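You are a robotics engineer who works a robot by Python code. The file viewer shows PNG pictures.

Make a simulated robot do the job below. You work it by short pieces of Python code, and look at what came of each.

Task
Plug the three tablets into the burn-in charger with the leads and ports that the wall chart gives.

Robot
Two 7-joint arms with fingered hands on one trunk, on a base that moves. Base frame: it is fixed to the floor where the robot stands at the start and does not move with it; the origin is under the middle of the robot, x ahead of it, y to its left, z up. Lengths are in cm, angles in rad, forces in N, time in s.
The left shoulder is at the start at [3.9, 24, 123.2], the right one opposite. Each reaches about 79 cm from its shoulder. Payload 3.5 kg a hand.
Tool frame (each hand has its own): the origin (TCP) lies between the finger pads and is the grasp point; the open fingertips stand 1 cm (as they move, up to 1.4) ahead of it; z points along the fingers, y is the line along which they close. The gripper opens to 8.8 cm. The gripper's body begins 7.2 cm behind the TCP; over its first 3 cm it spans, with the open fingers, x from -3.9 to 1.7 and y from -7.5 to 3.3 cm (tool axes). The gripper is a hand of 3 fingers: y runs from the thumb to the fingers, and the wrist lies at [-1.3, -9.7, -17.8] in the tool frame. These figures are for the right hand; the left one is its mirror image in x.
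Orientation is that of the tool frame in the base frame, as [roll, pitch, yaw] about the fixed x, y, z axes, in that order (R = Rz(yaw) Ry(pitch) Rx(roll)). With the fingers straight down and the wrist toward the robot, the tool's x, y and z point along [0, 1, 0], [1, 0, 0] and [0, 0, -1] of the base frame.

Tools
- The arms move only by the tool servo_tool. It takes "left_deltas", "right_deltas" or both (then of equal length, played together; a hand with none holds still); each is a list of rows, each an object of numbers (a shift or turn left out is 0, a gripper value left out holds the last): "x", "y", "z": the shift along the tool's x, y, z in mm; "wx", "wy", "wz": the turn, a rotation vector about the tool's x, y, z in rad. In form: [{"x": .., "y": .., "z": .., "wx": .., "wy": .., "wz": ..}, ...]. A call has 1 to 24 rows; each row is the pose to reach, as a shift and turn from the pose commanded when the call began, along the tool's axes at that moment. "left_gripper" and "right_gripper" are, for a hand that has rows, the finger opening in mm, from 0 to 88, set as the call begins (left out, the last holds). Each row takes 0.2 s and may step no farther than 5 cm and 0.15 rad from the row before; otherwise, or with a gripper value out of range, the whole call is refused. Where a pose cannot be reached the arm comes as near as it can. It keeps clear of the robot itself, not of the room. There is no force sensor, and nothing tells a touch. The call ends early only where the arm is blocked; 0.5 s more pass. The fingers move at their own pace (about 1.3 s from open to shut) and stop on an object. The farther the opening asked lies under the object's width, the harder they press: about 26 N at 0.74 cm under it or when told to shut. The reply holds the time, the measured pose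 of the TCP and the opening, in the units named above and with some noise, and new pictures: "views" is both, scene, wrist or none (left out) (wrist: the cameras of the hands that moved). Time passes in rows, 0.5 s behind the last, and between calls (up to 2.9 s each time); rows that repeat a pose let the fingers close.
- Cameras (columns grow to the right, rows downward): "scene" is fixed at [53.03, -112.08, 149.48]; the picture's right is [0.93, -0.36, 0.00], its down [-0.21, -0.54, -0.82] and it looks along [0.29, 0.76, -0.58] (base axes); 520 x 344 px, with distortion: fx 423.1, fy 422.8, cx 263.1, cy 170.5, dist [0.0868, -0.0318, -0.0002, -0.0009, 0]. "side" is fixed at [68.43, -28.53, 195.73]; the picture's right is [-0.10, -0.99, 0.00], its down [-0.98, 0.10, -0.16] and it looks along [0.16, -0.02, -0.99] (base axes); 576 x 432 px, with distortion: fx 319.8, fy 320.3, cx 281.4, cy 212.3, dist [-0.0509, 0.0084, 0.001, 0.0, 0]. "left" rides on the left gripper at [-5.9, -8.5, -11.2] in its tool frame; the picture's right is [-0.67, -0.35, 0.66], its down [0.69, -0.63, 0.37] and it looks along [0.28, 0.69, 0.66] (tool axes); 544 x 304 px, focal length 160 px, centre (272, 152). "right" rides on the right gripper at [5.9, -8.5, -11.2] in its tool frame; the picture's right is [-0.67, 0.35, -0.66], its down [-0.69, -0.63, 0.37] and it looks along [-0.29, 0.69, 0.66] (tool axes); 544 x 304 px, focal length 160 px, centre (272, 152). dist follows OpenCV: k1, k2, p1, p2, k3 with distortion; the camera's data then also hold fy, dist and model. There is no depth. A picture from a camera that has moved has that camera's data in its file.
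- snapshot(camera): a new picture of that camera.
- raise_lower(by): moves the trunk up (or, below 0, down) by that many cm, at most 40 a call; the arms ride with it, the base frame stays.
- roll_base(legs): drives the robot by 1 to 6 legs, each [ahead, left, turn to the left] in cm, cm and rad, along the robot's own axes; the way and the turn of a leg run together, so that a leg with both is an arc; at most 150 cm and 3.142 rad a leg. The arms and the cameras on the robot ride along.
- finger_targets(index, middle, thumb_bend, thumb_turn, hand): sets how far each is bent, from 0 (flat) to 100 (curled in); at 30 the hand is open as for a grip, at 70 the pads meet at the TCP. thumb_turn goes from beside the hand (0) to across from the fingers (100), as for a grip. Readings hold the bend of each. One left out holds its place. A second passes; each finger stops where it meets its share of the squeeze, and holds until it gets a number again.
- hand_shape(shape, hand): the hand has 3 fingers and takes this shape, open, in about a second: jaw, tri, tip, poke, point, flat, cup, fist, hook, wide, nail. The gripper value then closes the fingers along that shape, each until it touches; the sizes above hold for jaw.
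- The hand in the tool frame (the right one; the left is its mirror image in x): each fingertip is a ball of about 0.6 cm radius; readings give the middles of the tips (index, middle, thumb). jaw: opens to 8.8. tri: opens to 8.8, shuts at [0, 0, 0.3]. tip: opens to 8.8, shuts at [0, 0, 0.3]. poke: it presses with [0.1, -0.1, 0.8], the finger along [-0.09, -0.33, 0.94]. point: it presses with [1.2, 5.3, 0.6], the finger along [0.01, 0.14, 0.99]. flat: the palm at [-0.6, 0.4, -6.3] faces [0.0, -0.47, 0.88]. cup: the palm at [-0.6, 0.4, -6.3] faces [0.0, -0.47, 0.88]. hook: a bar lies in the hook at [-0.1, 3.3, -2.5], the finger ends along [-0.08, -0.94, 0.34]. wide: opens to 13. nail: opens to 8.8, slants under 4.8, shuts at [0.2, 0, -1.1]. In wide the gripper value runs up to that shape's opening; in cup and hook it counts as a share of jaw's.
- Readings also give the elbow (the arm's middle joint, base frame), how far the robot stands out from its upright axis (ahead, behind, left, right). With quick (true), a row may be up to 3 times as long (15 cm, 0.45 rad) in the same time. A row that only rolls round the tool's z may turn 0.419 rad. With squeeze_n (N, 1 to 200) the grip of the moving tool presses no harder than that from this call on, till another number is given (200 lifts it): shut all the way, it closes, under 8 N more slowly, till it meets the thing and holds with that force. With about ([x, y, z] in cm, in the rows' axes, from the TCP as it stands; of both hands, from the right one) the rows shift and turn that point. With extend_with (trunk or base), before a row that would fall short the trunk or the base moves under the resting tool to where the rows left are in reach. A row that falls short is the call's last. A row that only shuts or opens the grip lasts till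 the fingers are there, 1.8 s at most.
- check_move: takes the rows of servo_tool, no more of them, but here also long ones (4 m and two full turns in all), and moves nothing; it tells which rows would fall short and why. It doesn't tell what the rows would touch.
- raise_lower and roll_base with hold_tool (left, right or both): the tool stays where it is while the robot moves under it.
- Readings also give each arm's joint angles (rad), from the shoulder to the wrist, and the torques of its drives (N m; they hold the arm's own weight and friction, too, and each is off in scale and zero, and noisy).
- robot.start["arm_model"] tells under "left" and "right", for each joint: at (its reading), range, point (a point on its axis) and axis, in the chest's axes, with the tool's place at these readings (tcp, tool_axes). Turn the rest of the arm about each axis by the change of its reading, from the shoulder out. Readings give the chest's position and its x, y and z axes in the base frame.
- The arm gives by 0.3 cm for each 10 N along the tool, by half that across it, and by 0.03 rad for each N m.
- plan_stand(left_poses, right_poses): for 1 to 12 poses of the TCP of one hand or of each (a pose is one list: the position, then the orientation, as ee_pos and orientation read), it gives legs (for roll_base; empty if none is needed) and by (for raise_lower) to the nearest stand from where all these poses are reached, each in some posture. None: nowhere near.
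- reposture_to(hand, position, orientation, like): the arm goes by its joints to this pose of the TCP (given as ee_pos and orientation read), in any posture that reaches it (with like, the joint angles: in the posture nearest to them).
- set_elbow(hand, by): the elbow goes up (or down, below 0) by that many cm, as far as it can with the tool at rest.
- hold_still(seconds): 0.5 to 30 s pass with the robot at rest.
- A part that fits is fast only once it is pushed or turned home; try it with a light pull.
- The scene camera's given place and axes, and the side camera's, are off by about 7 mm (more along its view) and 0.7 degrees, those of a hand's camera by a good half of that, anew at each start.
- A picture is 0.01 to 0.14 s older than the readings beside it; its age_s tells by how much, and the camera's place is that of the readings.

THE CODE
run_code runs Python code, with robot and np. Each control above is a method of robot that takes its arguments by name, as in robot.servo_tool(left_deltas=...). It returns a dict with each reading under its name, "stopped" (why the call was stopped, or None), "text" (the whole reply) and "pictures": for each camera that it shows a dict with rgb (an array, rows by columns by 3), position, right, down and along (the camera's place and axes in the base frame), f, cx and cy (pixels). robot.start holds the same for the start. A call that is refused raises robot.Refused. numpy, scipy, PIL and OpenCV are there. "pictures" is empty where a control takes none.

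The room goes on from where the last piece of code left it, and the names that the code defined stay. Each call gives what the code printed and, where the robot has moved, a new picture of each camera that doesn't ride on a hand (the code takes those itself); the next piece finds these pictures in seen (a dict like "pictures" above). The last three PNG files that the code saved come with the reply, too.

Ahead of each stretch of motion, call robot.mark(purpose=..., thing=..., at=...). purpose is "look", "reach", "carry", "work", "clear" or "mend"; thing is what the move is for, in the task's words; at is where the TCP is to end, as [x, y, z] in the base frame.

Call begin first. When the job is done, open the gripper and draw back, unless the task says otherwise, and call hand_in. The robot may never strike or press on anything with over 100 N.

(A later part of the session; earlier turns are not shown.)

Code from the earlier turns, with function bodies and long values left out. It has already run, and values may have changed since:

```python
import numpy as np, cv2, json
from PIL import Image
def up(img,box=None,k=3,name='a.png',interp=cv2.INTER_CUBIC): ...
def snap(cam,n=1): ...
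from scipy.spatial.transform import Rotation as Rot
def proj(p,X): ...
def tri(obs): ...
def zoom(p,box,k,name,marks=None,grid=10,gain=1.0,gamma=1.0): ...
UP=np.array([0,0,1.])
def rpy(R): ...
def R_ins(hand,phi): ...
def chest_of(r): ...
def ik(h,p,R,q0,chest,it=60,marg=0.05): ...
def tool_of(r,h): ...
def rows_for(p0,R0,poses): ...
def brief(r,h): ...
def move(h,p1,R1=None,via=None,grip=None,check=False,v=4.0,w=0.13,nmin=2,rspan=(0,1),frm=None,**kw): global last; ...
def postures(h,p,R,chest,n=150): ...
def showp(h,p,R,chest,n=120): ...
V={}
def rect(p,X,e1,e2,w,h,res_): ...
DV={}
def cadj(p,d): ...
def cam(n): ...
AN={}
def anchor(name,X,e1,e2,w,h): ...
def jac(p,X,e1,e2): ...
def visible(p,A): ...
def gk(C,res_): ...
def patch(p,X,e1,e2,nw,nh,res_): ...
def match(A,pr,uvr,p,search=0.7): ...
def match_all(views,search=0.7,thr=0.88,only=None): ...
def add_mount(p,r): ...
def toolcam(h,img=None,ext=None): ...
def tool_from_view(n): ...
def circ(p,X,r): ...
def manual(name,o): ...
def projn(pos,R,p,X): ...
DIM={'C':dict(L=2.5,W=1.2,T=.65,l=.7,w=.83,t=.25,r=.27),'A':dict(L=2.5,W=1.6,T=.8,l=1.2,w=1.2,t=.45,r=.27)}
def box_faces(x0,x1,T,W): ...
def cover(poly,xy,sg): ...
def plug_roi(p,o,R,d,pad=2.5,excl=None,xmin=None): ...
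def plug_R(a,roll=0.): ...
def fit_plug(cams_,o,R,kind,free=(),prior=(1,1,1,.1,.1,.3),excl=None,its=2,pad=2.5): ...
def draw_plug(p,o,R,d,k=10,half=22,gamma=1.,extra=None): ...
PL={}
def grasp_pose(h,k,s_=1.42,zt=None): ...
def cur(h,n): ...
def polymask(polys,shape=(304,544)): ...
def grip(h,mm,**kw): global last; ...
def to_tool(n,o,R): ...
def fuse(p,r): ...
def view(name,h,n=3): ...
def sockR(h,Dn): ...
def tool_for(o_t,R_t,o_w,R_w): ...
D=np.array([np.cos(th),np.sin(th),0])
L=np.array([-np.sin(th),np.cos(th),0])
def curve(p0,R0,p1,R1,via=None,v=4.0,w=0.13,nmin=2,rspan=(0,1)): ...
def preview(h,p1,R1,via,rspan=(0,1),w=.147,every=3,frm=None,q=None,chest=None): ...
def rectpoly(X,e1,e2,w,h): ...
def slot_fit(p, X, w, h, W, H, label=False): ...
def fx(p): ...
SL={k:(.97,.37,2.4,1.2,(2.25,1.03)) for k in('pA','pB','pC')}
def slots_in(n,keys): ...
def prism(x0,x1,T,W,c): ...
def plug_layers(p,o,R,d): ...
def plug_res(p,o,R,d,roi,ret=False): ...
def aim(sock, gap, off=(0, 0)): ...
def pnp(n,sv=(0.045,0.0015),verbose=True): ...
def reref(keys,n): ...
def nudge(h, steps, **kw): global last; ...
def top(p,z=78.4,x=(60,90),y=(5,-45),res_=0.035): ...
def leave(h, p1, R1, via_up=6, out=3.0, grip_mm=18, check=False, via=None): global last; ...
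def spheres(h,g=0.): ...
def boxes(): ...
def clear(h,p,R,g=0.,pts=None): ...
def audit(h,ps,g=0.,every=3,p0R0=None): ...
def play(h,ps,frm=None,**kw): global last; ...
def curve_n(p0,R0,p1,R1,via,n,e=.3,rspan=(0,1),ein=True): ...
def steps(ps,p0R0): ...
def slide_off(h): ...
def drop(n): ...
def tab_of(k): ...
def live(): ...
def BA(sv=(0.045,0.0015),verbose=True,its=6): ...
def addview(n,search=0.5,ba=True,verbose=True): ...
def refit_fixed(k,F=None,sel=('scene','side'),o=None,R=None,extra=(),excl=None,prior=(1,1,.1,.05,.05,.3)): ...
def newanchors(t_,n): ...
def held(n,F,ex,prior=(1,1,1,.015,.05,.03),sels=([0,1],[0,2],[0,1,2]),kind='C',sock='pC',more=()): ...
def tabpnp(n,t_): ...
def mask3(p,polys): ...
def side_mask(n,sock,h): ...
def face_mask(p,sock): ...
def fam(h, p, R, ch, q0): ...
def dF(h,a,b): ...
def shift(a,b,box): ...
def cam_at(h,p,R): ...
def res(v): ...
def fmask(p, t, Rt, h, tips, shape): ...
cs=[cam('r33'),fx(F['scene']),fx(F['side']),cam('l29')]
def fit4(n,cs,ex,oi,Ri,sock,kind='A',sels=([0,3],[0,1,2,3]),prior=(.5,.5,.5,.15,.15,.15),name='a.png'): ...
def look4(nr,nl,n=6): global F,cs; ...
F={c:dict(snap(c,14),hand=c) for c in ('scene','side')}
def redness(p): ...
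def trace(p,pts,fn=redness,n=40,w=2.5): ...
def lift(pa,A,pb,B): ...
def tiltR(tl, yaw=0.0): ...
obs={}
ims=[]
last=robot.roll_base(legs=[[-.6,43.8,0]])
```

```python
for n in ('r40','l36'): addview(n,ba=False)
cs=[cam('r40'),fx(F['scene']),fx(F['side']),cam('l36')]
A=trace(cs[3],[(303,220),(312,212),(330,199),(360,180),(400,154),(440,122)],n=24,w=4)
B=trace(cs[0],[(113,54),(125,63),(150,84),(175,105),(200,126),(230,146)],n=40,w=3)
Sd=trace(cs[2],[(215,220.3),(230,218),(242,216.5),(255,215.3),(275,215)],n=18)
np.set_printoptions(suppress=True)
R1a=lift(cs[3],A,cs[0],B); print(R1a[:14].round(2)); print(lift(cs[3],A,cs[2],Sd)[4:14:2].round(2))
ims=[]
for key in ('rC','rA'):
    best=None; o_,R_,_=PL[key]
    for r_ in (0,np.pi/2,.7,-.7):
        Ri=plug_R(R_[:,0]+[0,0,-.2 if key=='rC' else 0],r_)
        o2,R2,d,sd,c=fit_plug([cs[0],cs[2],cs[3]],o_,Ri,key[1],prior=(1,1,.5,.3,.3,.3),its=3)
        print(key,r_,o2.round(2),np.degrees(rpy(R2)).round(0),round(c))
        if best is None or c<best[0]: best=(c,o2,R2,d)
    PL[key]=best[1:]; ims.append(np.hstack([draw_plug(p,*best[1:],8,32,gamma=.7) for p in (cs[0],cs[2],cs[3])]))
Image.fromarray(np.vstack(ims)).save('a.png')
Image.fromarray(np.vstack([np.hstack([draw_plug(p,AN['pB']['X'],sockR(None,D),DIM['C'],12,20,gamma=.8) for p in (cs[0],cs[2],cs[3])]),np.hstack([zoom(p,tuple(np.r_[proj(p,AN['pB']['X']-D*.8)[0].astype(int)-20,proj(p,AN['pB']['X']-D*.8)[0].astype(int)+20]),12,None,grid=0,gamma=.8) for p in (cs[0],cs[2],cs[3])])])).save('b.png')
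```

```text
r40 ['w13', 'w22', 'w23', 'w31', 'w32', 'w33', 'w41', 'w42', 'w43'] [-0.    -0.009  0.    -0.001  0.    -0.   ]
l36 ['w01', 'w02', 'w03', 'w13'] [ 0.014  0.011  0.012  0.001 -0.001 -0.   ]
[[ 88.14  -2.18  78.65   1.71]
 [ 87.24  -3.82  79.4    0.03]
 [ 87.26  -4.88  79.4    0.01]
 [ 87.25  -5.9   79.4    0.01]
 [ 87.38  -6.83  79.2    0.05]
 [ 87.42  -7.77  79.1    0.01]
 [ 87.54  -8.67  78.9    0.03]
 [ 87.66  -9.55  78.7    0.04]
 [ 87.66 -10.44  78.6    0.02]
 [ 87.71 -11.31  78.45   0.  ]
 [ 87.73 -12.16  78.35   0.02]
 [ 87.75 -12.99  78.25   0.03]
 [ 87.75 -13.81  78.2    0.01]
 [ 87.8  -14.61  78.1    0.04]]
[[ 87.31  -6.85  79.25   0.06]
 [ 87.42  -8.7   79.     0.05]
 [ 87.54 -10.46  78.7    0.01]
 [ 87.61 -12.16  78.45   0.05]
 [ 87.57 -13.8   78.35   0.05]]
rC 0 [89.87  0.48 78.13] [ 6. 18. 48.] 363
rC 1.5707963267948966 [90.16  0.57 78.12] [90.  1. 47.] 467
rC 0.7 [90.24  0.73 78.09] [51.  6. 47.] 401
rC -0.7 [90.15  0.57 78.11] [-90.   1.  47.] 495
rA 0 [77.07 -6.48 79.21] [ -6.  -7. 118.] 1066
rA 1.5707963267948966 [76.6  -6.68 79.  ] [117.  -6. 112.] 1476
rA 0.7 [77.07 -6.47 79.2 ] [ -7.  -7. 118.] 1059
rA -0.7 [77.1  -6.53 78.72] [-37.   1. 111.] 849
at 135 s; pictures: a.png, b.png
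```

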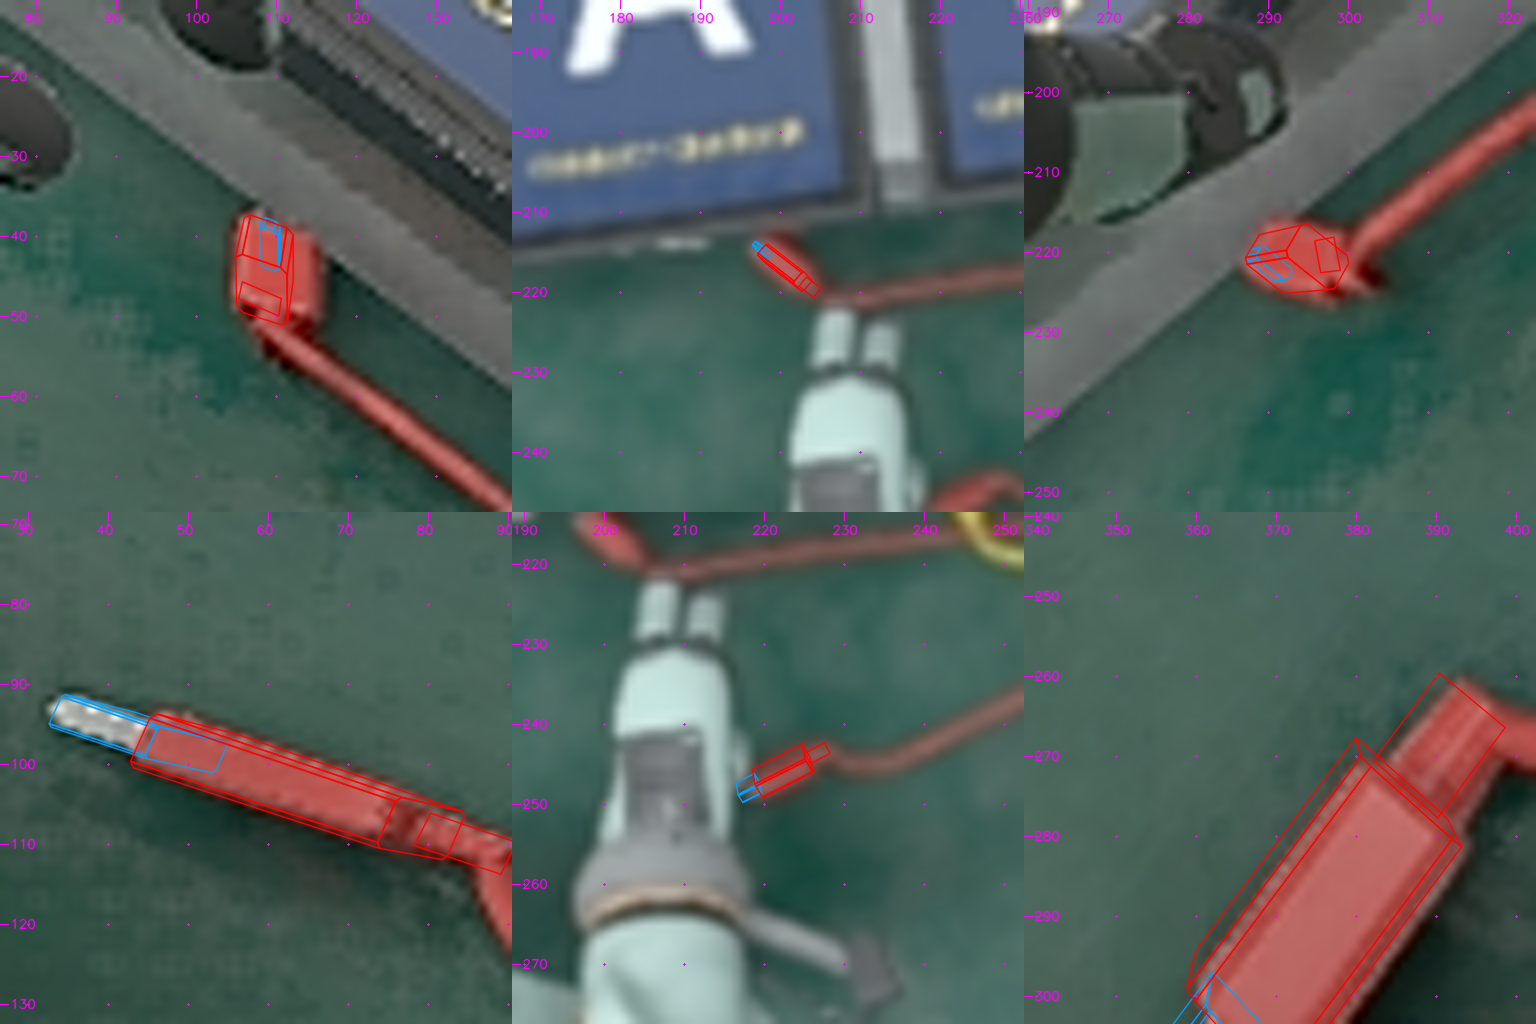

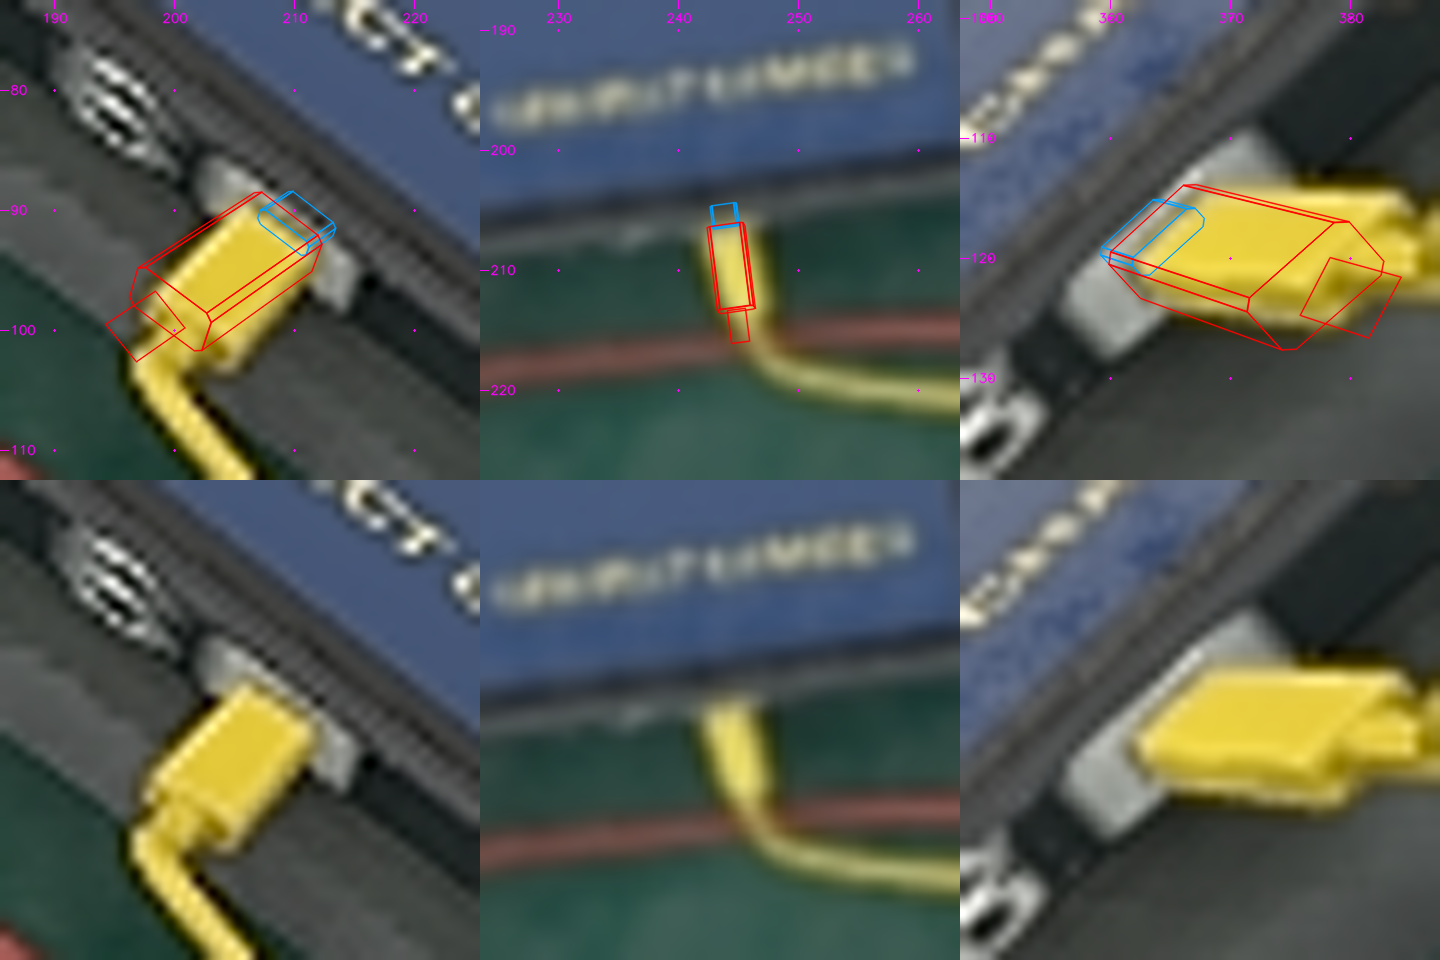

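```python
Rcab=tiltR(np.radians(25),0.03); Xcab=np.array([87.26,-5.3,79.42]); Pcab=Xcab-Rcab[:,2]*.2
print(clear('right',Pcab,Rcab,1.3))
pr0,Rr0=tool_from_view('r40'); pl0,Rl0=tool_from_view('l36')
Phov=Pcab-Rcab[:,2]*4.0
RLi=Rot.from_rotvec(D*np.radians(4)).as_matrix()@R_ins('left',np.radians(12))
Pw=np.array([82.5,18,86.])
n=17
psr=curve_n(pr0,Rr0,Phov,Rcab,[pr0+np.array([0,8,0]),Phov+np.array([-4,-3,6])],n,e=.4)
psl=curve_n(pl0,Rl0,Pw,RLi,[pl0+np.array([-1,10,4]),Pw+np.array([0,-2,3])],n,e=.3)
print(steps(psr,(pr0,Rr0)),steps(psl,(pl0,Rl0)))
audit('right',psr+[(Pcab,Rcab)],g=1.3,every=3); audit('left',psl,g=1.5,every=3)
def gap2(pl,Rl,pr,Rr,gl=1.5,gr=1.):
    a=spheres('left',gl); b=spheres('right',gr); A=pl+a[:,:3]@Rl.T; B=pr+b[:,:3]@Rr.T
    d_=np.linalg.norm(A[:,None]-B,axis=2)-a[:,3][:,None]-b[:,3]; return round(d_.min(),1),np.unravel_index(d_.argmin(),d_.shape)
print([gap2(*a_,*b_)[0] for a_,b_ in zip(psl,psr)])
print(robot.check_move(left_deltas=rows_for(pl0,Rl0,psl),right_deltas=rows_for(pr0,Rr0,psr))['text'])
# the later hand-over pose
Rh=tiltR(np.radians(25),-.45); Ph=np.array([81,4.5,84.]); ch=chest_of(last)
print(ik('right',Ph,Rh,last['right_joint angles'],ch,it=200)[:3])
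Rd=Rh@Rcab.T; o_,R_=np.array([90.15,.57,78.4]),plug_R([.68,.73,0],np.pi/2); oh=Ph+Rd@(o_-Pcab); ah=Rd@R_[:,0]; print(oh,ah)
Rg=Rot.from_rotvec(UP*(np.arctan2(ah[1],ah[0])-np.radians(2.1))).as_matrix()@RLi; Pg=oh-ah*1.6-Rg[:,2]*.25
print(gap2(Pg,Rg,Ph,Rh),ik('left',Pg,Rg,np.array([.6,.8,-.5,1.8,1.8,-1.1,2.66]),ch,it=200)[:3],clear('left',Pg,Rg,1.5))
```

```text
{'tray': (0.4, 5), 'charger': (47.9, 13), 'table': (0.2, 2)}
(np.float64(2.27), 0.034) (np.float64(2.04), 0.169)
2 [ 77.5 -26.9  89.9] {'tray': (12.5, 4), 'charger': (29.5, 6), 'table': (11.0, 2)} elb [ 48. -51.  99.] [ 0.49  1.18 -0.25  2.28  1.29 -1.55  1.43] 0.0
5 [ 78.4 -21.4  89.6] {'tray': (11.5, 4), 'charger': (34.4, 6), 'table': (10.5, 2)} elb [ 52. -48.  97.] [ 0.63  1.02 -0.43  2.32  1.12 -1.72  1.6 ] 0.0
8 [ 80.2 -15.   88.6] {'tray': (9.5, 1), 'charger': (33.8, 16), 'table': (9.5, 2)} elb [ 56. -42.  93.] [ 0.75  0.8  -0.63  2.27  0.9  -1.86  1.7 ] 0.0
11 [82.4 -9.6 86.9] {'tray': (6.6, 1), 'charger': (33.5, 16), 'table': (7.6, 2)} elb [ 58. -37.  92.] [ 0.83  0.63 -0.78  2.13  0.66 -1.85  1.72] 0.0
14 [84.5 -6.3 84.6] {'tray': (3.9, 0), 'charger': (33.9, 16), 'table': (5.3, 2)} elb [ 59. -35.  91.] [ 0.87  0.54 -0.9   1.99  0.47 -1.76  1.73] 0.0
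17 [87.2 -5.3 79.6] {'tray': (0.4, 5), 'charger': (34.2, 16), 'table': (0.2, 2)} elb [ 60. -33.  91.] [ 0.9   0.51 -1.02  1.78  0.28 -1.55  1.77] 0.0
18 right hand would fall short: row 9, 10, 11, 12, 13, 14, 15, 16, 17, 18 (row 9: the arm would meet the other arm; short by 0.4 cm and 0.0 rad; the last pose is in reach with the trunk moved by 5.0 cm; with extend_with the robot looks for a place from which the rows are in reach)
2 [82.2 -2.2 89. ] {'tray': (7.8, 1), 'charger': (50.6, 15), 'table': (9.8, 2)} elb [66. 28. 99.] [ 1.24  0.47 -1.13  1.95  0.95 -2.19  2.54] 0.0
5 [82.1  3.6 89.7] {'tray': (7.9, 0), 'charger': (57.7, 15), 'table': (10.4, 1)} elb [64. 34. 98.] [ 1.1   0.64 -0.87  2.05  1.19 -2.09  2.65] 0.0
8 [82.2  9.6 89.3] {'tray': (6.8, 3), 'charger': (65.1, 2), 'table': (9.4, 1)} elb [59. 40. 97.] [ 0.92  0.81 -0.61  2.04  1.43 -1.84  2.66] 0.0
11 [82.3 14.4 88.2] {'tray': (5.9, 3), 'charger': (69.8, 2), 'table': (7.5, 4)} elb [55. 44. 95.] [ 0.72  0.89 -0.4   1.92  1.68 -1.63  2.62] 0.0
14 [82.5 17.2 86.8] {'tray': (6.5, 0), 'charger': (72.7, 2), 'table': (5.3, 6)} elb [52. 44. 94.] [ 0.58  0.89 -0.29  1.79  1.9  -1.51  2.61] 0.0
16 [82.5 18.  86. ] {'tray': (6.7, 0), 'charger': (73.7, 2), 'table': (4.3, 6)} elb [50. 44. 92.] [ 0.52  0.86 -0.24  1.72  2.01 -1.46  2.62] 0.0
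17 every row is in reach
[np.float64(10.6), np.float64(10.2), np.float64(10.2), np.float64(10.7), np.float64(11.7), np.float64(13.1), np.float64(14.8), np.float64(16.7), np.float64(18.5), np.float64(19.1), np.float64(18.7), np.float64(18.5), np.float64(18.2), np.float64(17.9), np.float64(17.5), np.float64(17.2), np.float64(17.0)]
every row is in reach
left fingertips at the last pose, as now bent (base frame): [[83.1, 18.1, 84.6], [81.8, 17.7, 84.5], [82.6, 17.9, 87.3]]
right fingertips at the last pose, as now bent (base frame): [[87.1, -4.6, 83.6], [87.2, -6.0, 83.6], [84.1, -5.2, 82.3]]
(array([ 1.04453504, -0.00813334, -1.04755268,  1.5157209 ,  0.67063209,
       -2.59119694,  2.54627071]), np.float64(0.000493781399842049), np.float64(8.792953936134467e-06))
[86.35016817  8.3353535  82.79873844] [0.94247277 0.33428294 0.        ]
(np.float64(-1.0), (np.int64(13), np.int64(15))) (array([ 0.45573332,  0.14645834, -0.00711594,  1.8345832 ,  1.28865738,
       -1.72377499,  2.95197   ]), np.float64(0.0010868742562294244), np.float64(0.00010537498109726265)) {'tray': (3.7, 0), 'charger': (63.3, 1), 'table': (1.1, 6)}
at 135 s; pictures: scene, side
```

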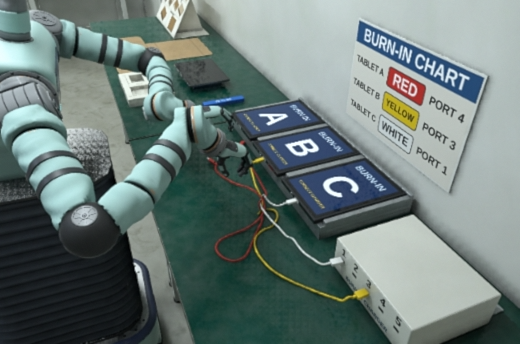

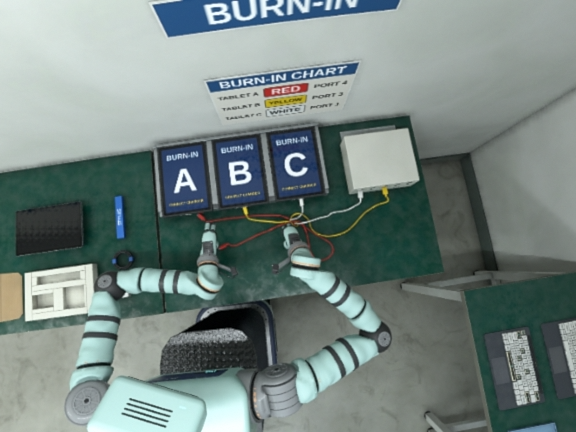

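```python
Xcab=np.array([87.29,-6.0,79.38]); Pcab=Xcab-Rcab[:,2]*.2; Phov=Pcab-Rcab[:,2]*3.6
Pw=np.array([83.5,22,86.5]); n=20
psr=curve_n(pr0,Rr0,Phov,Rcab,[pr0+np.array([0,8,0]),Phov+np.array([-4,-3,6])],n,e=.4)
psl=curve_n(pl0,Rl0,Pw,RLi,[pl0+np.array([-1,11,4]),Pw+np.array([0,-2,3])],n,e=.25)
print(steps(psr,(pr0,Rr0)),steps(psl,(pl0,Rl0)))
print(robot.check_move(left_deltas=rows_for(pl0,Rl0,psl),right_deltas=rows_for(pr0,Rr0,psr))['text'])
robot.mark(purpose='mend',thing='red lead: pinch the cord behind the pulled-out plug',at=Pcab.tolist())
last=robot.servo_tool(left_deltas=rows_for(pl0,Rl0,psl),right_deltas=rows_for(pr0,Rr0,psr),right_gripper=14,left_gripper=22)
brief(last,'left'); brief(last,'right')
look4('r41','l37',6)
for n_ in ('r41','l37'): addview(n_,ba=False)
cs=[cam('r41'),fx(F['scene']),fx(F['side']),cam('l37')]
zoom(cs[0],(150,90,350,260),5,'a.png',gamma=.7,grid=20,marks=[tuple(proj(cs[0],x[:3])[0]) for x in R1a[1:10]])
up(V['l37']['rgb'],None,2,'b.png')
```

```text
(np.float64(1.89), 0.028) (np.float64(2.0), 0.14)
every row is in reach
left fingertips at the last pose, as now bent (base frame): [[84.1, 22.1, 85.1], [82.8, 21.7, 85.0], [83.6, 21.9, 87.8]]
right fingertips at the last pose, as now bent (base frame): [[87.3, -5.3, 83.2], [87.4, -6.7, 83.2], [84.3, -5.9, 81.9]]
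t 139.6 stopped None left [83.75, 22.3, 86.38] [-1.636, 0.017, -2.894] gap 2.25 tips [[-0.43, 1.57, 0.24], [0.81, 1.73, 0.36], [0.03, -1.65, 0.28]] 
  q [0.541, 0.976, -0.258, 1.635, 2.15, -1.442, 2.505] tau [8.49, 9.28, 4.97, 2.6, 0.31, 0.3, 0.01] elbow [50.47, 46.32, 94.84] chest [33.37, -0.55, 110.92]
t 139.6 stopped None right [85.72, -5.93, 82.91] [2.707, 0.005, 1.6] gap 1.34 tips [[0.5, 1.29, 0.3], [-0.84, 1.29, 0.28], [0.02, -1.39, 0.28]] 
  q [0.878, 0.531, -0.948, 1.923, 0.37, -1.684, 1.738] tau [12.23, 3.52, 6.06, 3.03, -0.39, 0.15, 0.11] elbow [58.75, -34.11, 90.85] chest [33.37, -0.55, 110.92]
r41 ['w00', 'w01', 'w02', 'w10', 'w11', 'w20', 'w21', 'w30', 'w31'] [-0.011 -0.005  0.004 -0.     0.001  0.   ]
l37 ['w42', 'w43'] [-0.008  0.006  0.009  0.     0.002 -0.001]
at 140 s; pictures: scene, side, a.png, b.png
```

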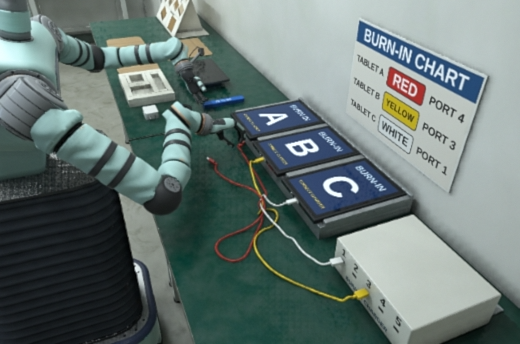

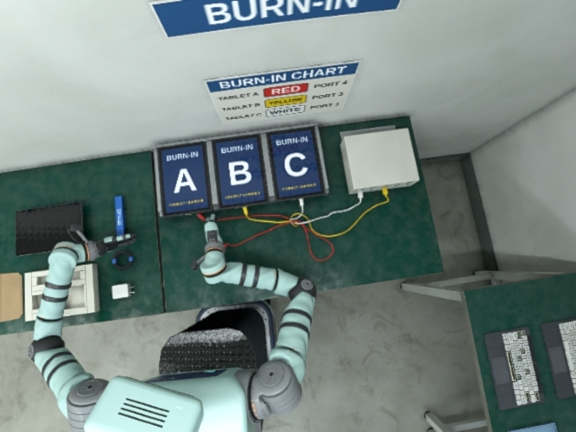

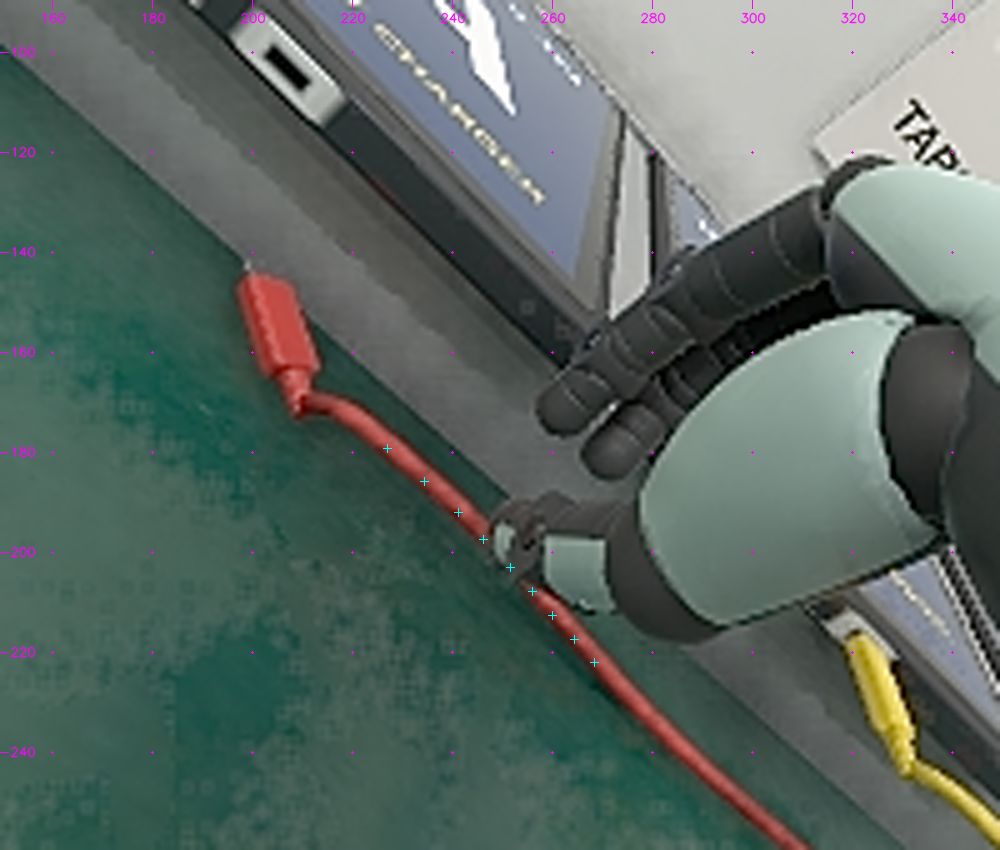

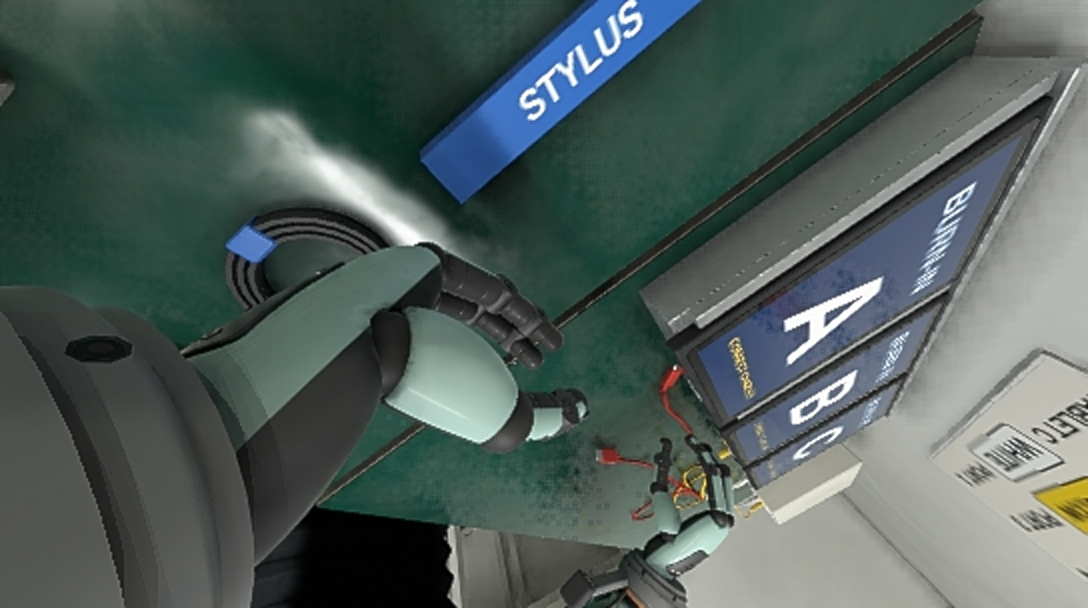

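```python
o2,R2,d,sd,c=fit_plug([cs[0],cs[2],cs[3]],np.array([90.15,.57,78.4]),plug_R([.68,.73,0],np.pi/2),'C',prior=(1,1,.3,.3,.2,.3),its=3); PL['rC']=(o2,R2,d)
print(o2.round(2),np.degrees(rpy(R2)).round(0))
Image.fromarray(np.hstack([draw_plug(p,o2,R2,d,10,24,gamma=.7) for p in (cs[0],cs[2],cs[3])])).save('a.png')
uv,Xc,sz=slot_fit(cs[0],AN['pA']['X'],*SL['pA']); e=Xc-AN['pA']['X']; print('pA',(uv-proj(cs[0],AN['pA']['X'])[0]).round(2),np.array([e@D,e@L,e[2]]).round(2),np.round(sz,2)); obsA={'r41':uv}
p0,R0=tool_from_view('r41')
Pcab=Xcab+np.array([.05,0,.02])-Rcab[:,2]*.2
ps=curve_n(p0,R0,Pcab,Rcab,[],3,e=.8,ein=False)
play('right',ps,frm=(p0,R0))
view('r42','right',4); DV['r42']=np.zeros(6)
zoom(cam('r42'),(200,130,310,230),8,'b.png',gamma=.6,grid=20,marks=[tuple(proj(cam('r42'),x[:3])[0]) for x in R1a[1:10]])
```

```text
[90.11  0.36 78.33] [84.  1. 46.]
pA [1.54 1.3 ] [ 0.   -0.18  0.02] [1.   0.38]
t 140.6 stopped None right [87.29, -5.89, 79.59] [2.704, 0.0, 1.602] gap 1.33 tips [[0.5, 1.29, 0.3], [-0.84, 1.29, 0.28], [0.02, -1.39, 0.28]] 
  q [0.878, 0.52, -0.991, 1.803, 0.279, -1.543, 1.744] tau [12.63, 3.17, 5.9, 3.56, -0.18, 0.22, 0.1] elbow [58.98, -33.9, 90.57] chest [33.36, -0.55, 110.92]
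  err [0.03 0.11 0.01] [ 0.    -0.001  0.001]
at 141 s; pictures: scene, side, a.png, b.png
```

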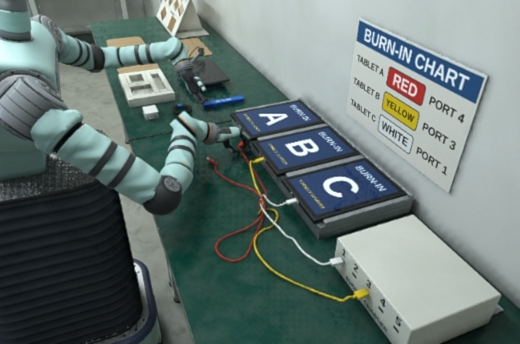

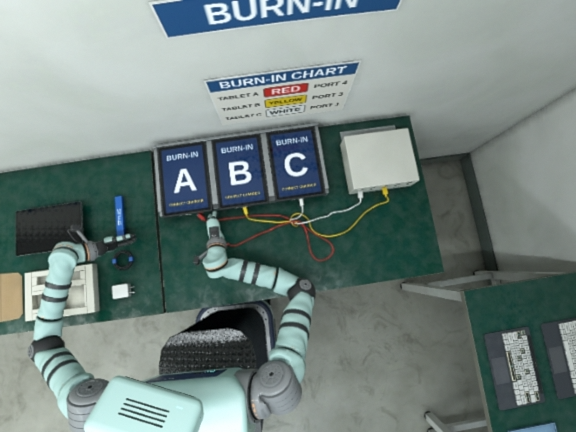

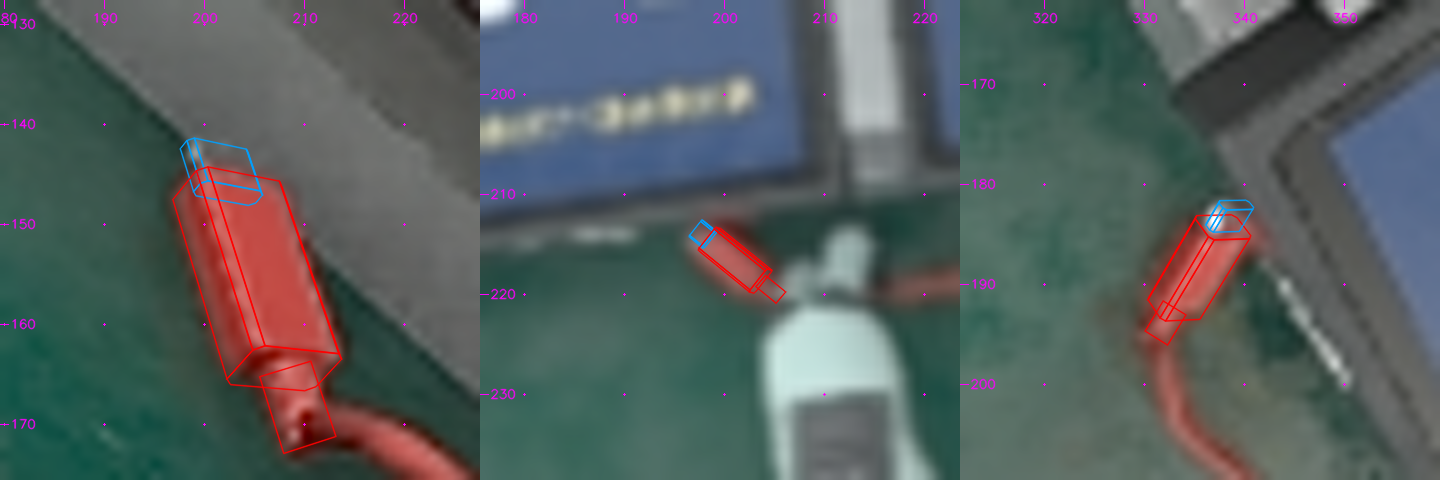

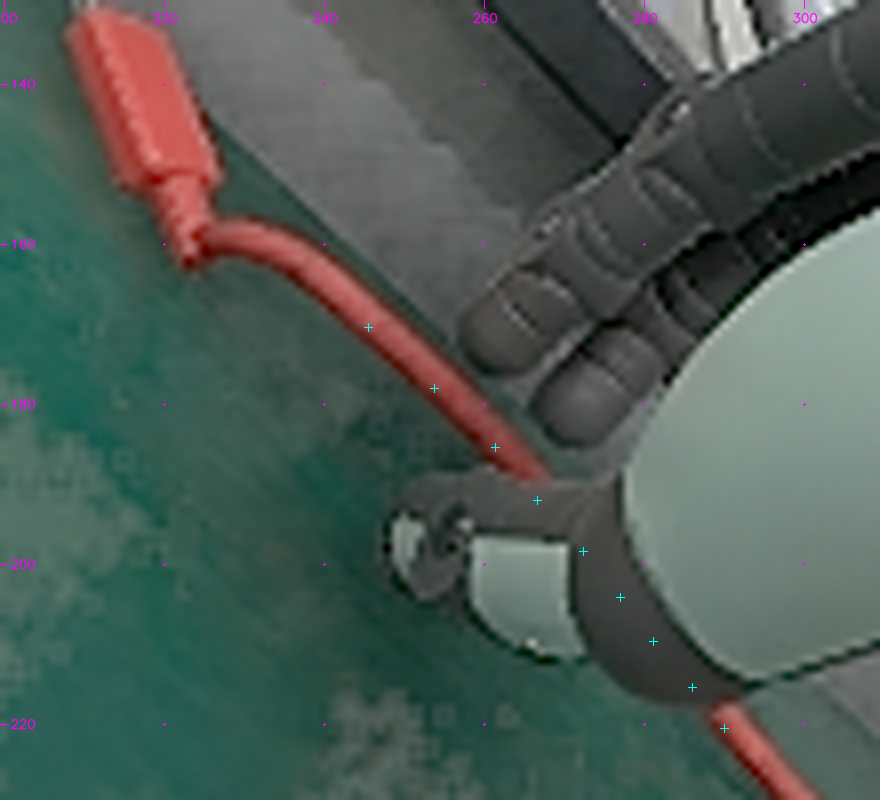

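```python
grip('right',0,squeeze_n=12)
F0={c:dict(snap(c,4),hand=c) for c in ('scene','side')}
view('r43','right',3); q_pre=last
p0,R0=tool_of(last,'right')
P1=np.array([83.6,-.8,83.]); ps=curve_n(p0,R0,P1,R0,[p0+np.array([-1.5,0,2.6])],6,e=.6)
robot.mark(purpose='mend',thing='red lead: draw slack through the crossing',at=[81.5,4.,84.])
play('right',ps); print(dF('right',q_pre,last))
look4('r44','l38',5)
Image.fromarray(np.vstack([zoom(FF['side'],(175,185,405,270),6,None,gamma=.7,grid=20) for FF in (F0,F)])).save('a.png')
Image.fromarray(np.hstack([zoom(V['r43'],(180,110,300,220),6,None,gamma=.6,grid=20),zoom(V['r44'],(180,110,300,220),6,None,gamma=.6,grid=20)])).save('b.png')
zoom(F['scene'],(200,110,380,300),5,'c.png',gamma=.7,grid=20)
```

```text
t 141.7 stopped None right [87.31, -5.89, 79.58] [2.705, -0.002, 1.599] gap 0.02 tips [[0.44, 0.26, 0.34], [-0.9, 0.31, 0.51], [-0.03, -0.77, 0.46]] 
  q [0.878, 0.522, -0.991, 1.803, 0.279, -1.543, 1.744] tau [12.65, 2.91, 6.02, 3.31, -0.37, 0.12, 0.09] elbow [58.98, -33.9, 90.57] chest [33.38, -0.55, 110.92]
t 143.8 stopped None right [83.7, -0.88, 82.91] [2.705, -0.001, 1.599] gap 0.02 tips [[0.15, 0.44, 0.44], [-0.83, 0.13, 0.48], [-0.16, -0.44, 0.29]] 
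  q [0.88, 0.37, -0.97, 1.887, 0.332, -1.805, 1.772] tau [12.65, 1.01, 5.37, 4.09, -0.23, 0.5, 0.17] elbow [58.84, -29.62, 89.05] chest [33.37, -0.54, 110.93]
  err [ 0.1  -0.08 -0.09] [-0.001 -0.    -0.   ]
[-1.8  2.1  0.8]
at 144 s; pictures: scene, side, a.png, b.png, c.png
```

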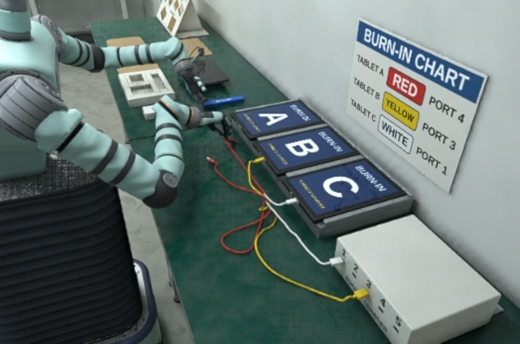

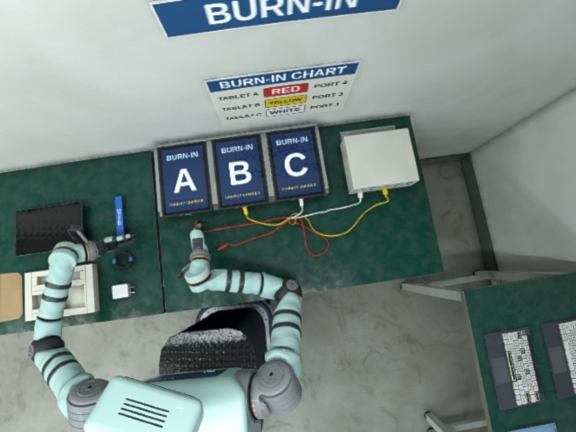

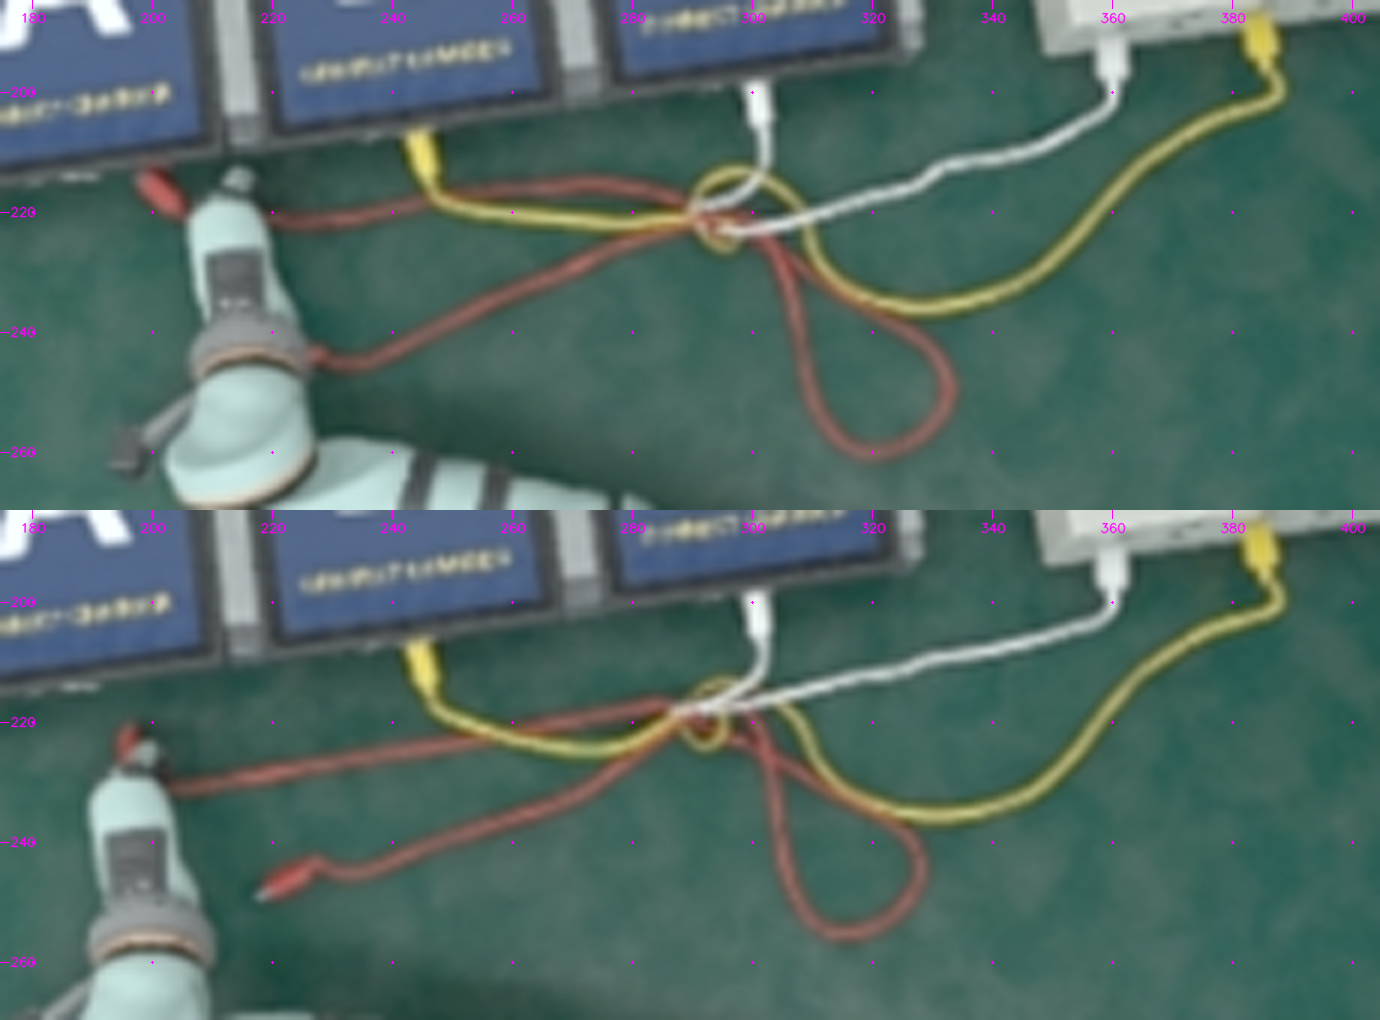

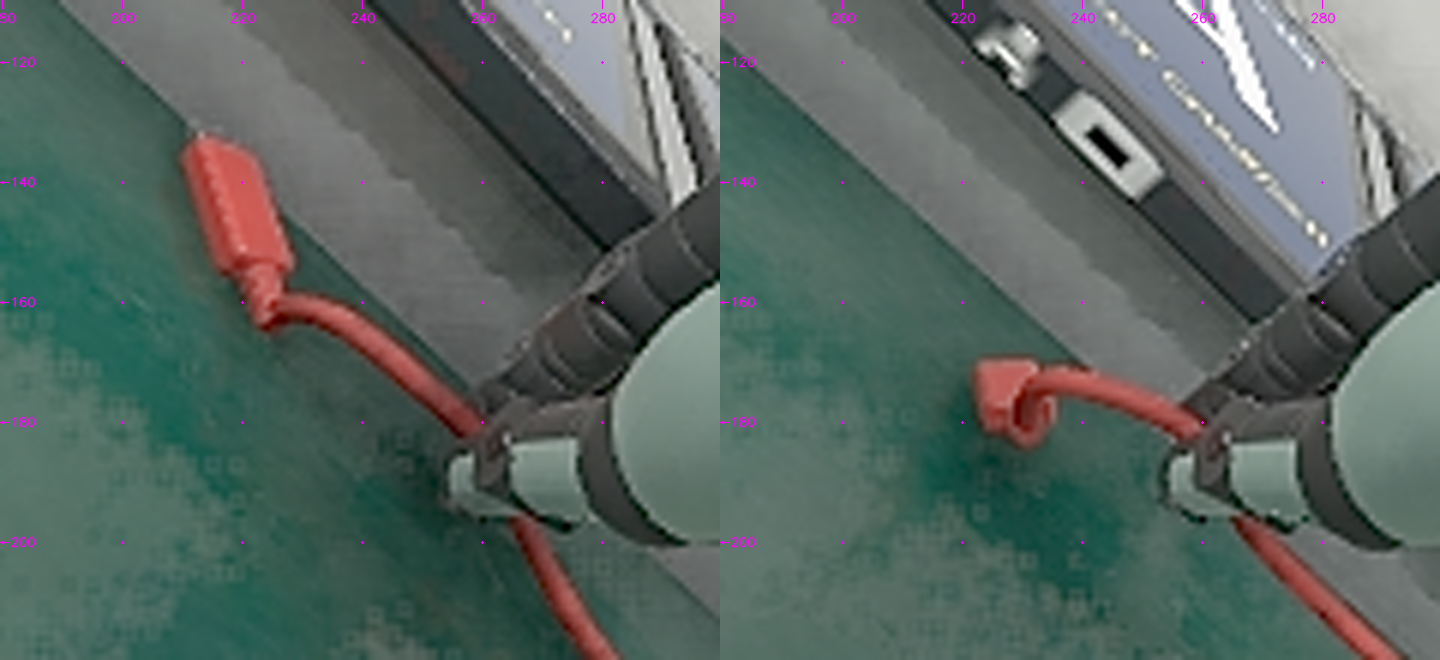

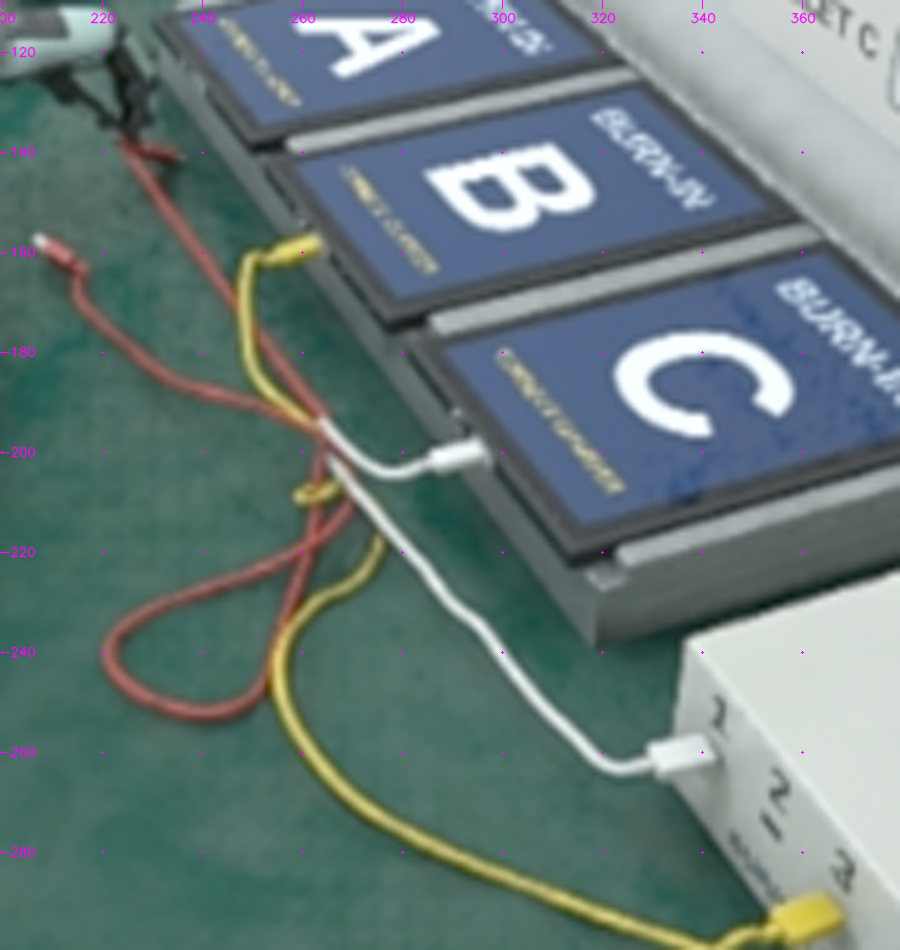

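```python
for i in range(2):
    dv=np.array([-.5,2.6,.45])
    nudge('right',[dv*.2,dv*.5,dv*.8,dv]); f_=dF('right',q_pre,last); print('total',f_)
    if f_[1]>4.5: break
F0=F
look4('r45','l39',5)
Image.fromarray(np.vstack([zoom(FF['side'],(175,185,405,270),6,None,gamma=.7,grid=20) for FF in (F0,F)])).save('a.png')
Image.fromarray(np.hstack([zoom(V['r45'],(180,110,300,220),6,None,gamma=.6,grid=20),zoom(V['l39'],(260,140,380,250),6,None,gamma=.6,grid=20)])).save('b.png')
zoom(F['scene'],(200,110,380,300),5,'c.png',gamma=.7,grid=20)
```

```text
t 145.0 stopped None right [83.11, 1.84, 83.4] [2.705, -0.001, 1.599] gap 0.02 tips [[0.15, 0.44, 0.44], [-0.83, 0.13, 0.48], [-0.16, -0.44, 0.29]] 
  q [0.901, 0.286, -0.979, 1.84, 0.323, -1.852, 1.784] tau [12.96, 0.4, 5.47, 4.25, -0.3, 0.38, 0.16] elbow [59.19, -26.82, 88.84] chest [33.36, -0.52, 110.95]
  moved ahead -0.49 left 2.74 up 0.49
  dF ahead -1.1 left -0.2 up 1.2 [ 0.31 -0.61  0.1   0.16 -0.07 -0.12 -0.01]
  fk moved ahead -0.39 left 2.69 up 0.45
total [-3.1  1.8  2. ]
t 146.2 stopped None right [82.53, 4.21, 83.9] [2.705, -0.001, 1.6] gap 0.02 tips [[0.15, 0.44, 0.44], [-0.83, 0.13, 0.48], [-0.16, -0.44, 0.29]] 
  q [0.915, 0.202, -0.981, 1.791, 0.307, -1.885, 1.787] tau [12.0, 0.02, 5.14, 4.24, -0.38, 0.35, 0.22] elbow [59.16, -24.61, 88.6] chest [33.36, -0.51, 110.95]
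  moved ahead -0.49 left 2.39 up 0.50
  dF ahead -1.1 left -0.4 up -0.2 [-0.96 -0.38 -0.33 -0.01 -0.08 -0.03  0.06]
  fk moved ahead -0.50 left 2.63 up 0.41
total [-4.4  1.2  2. ]
at 146 s; pictures: scene, side, a.png, b.png, c.png
```

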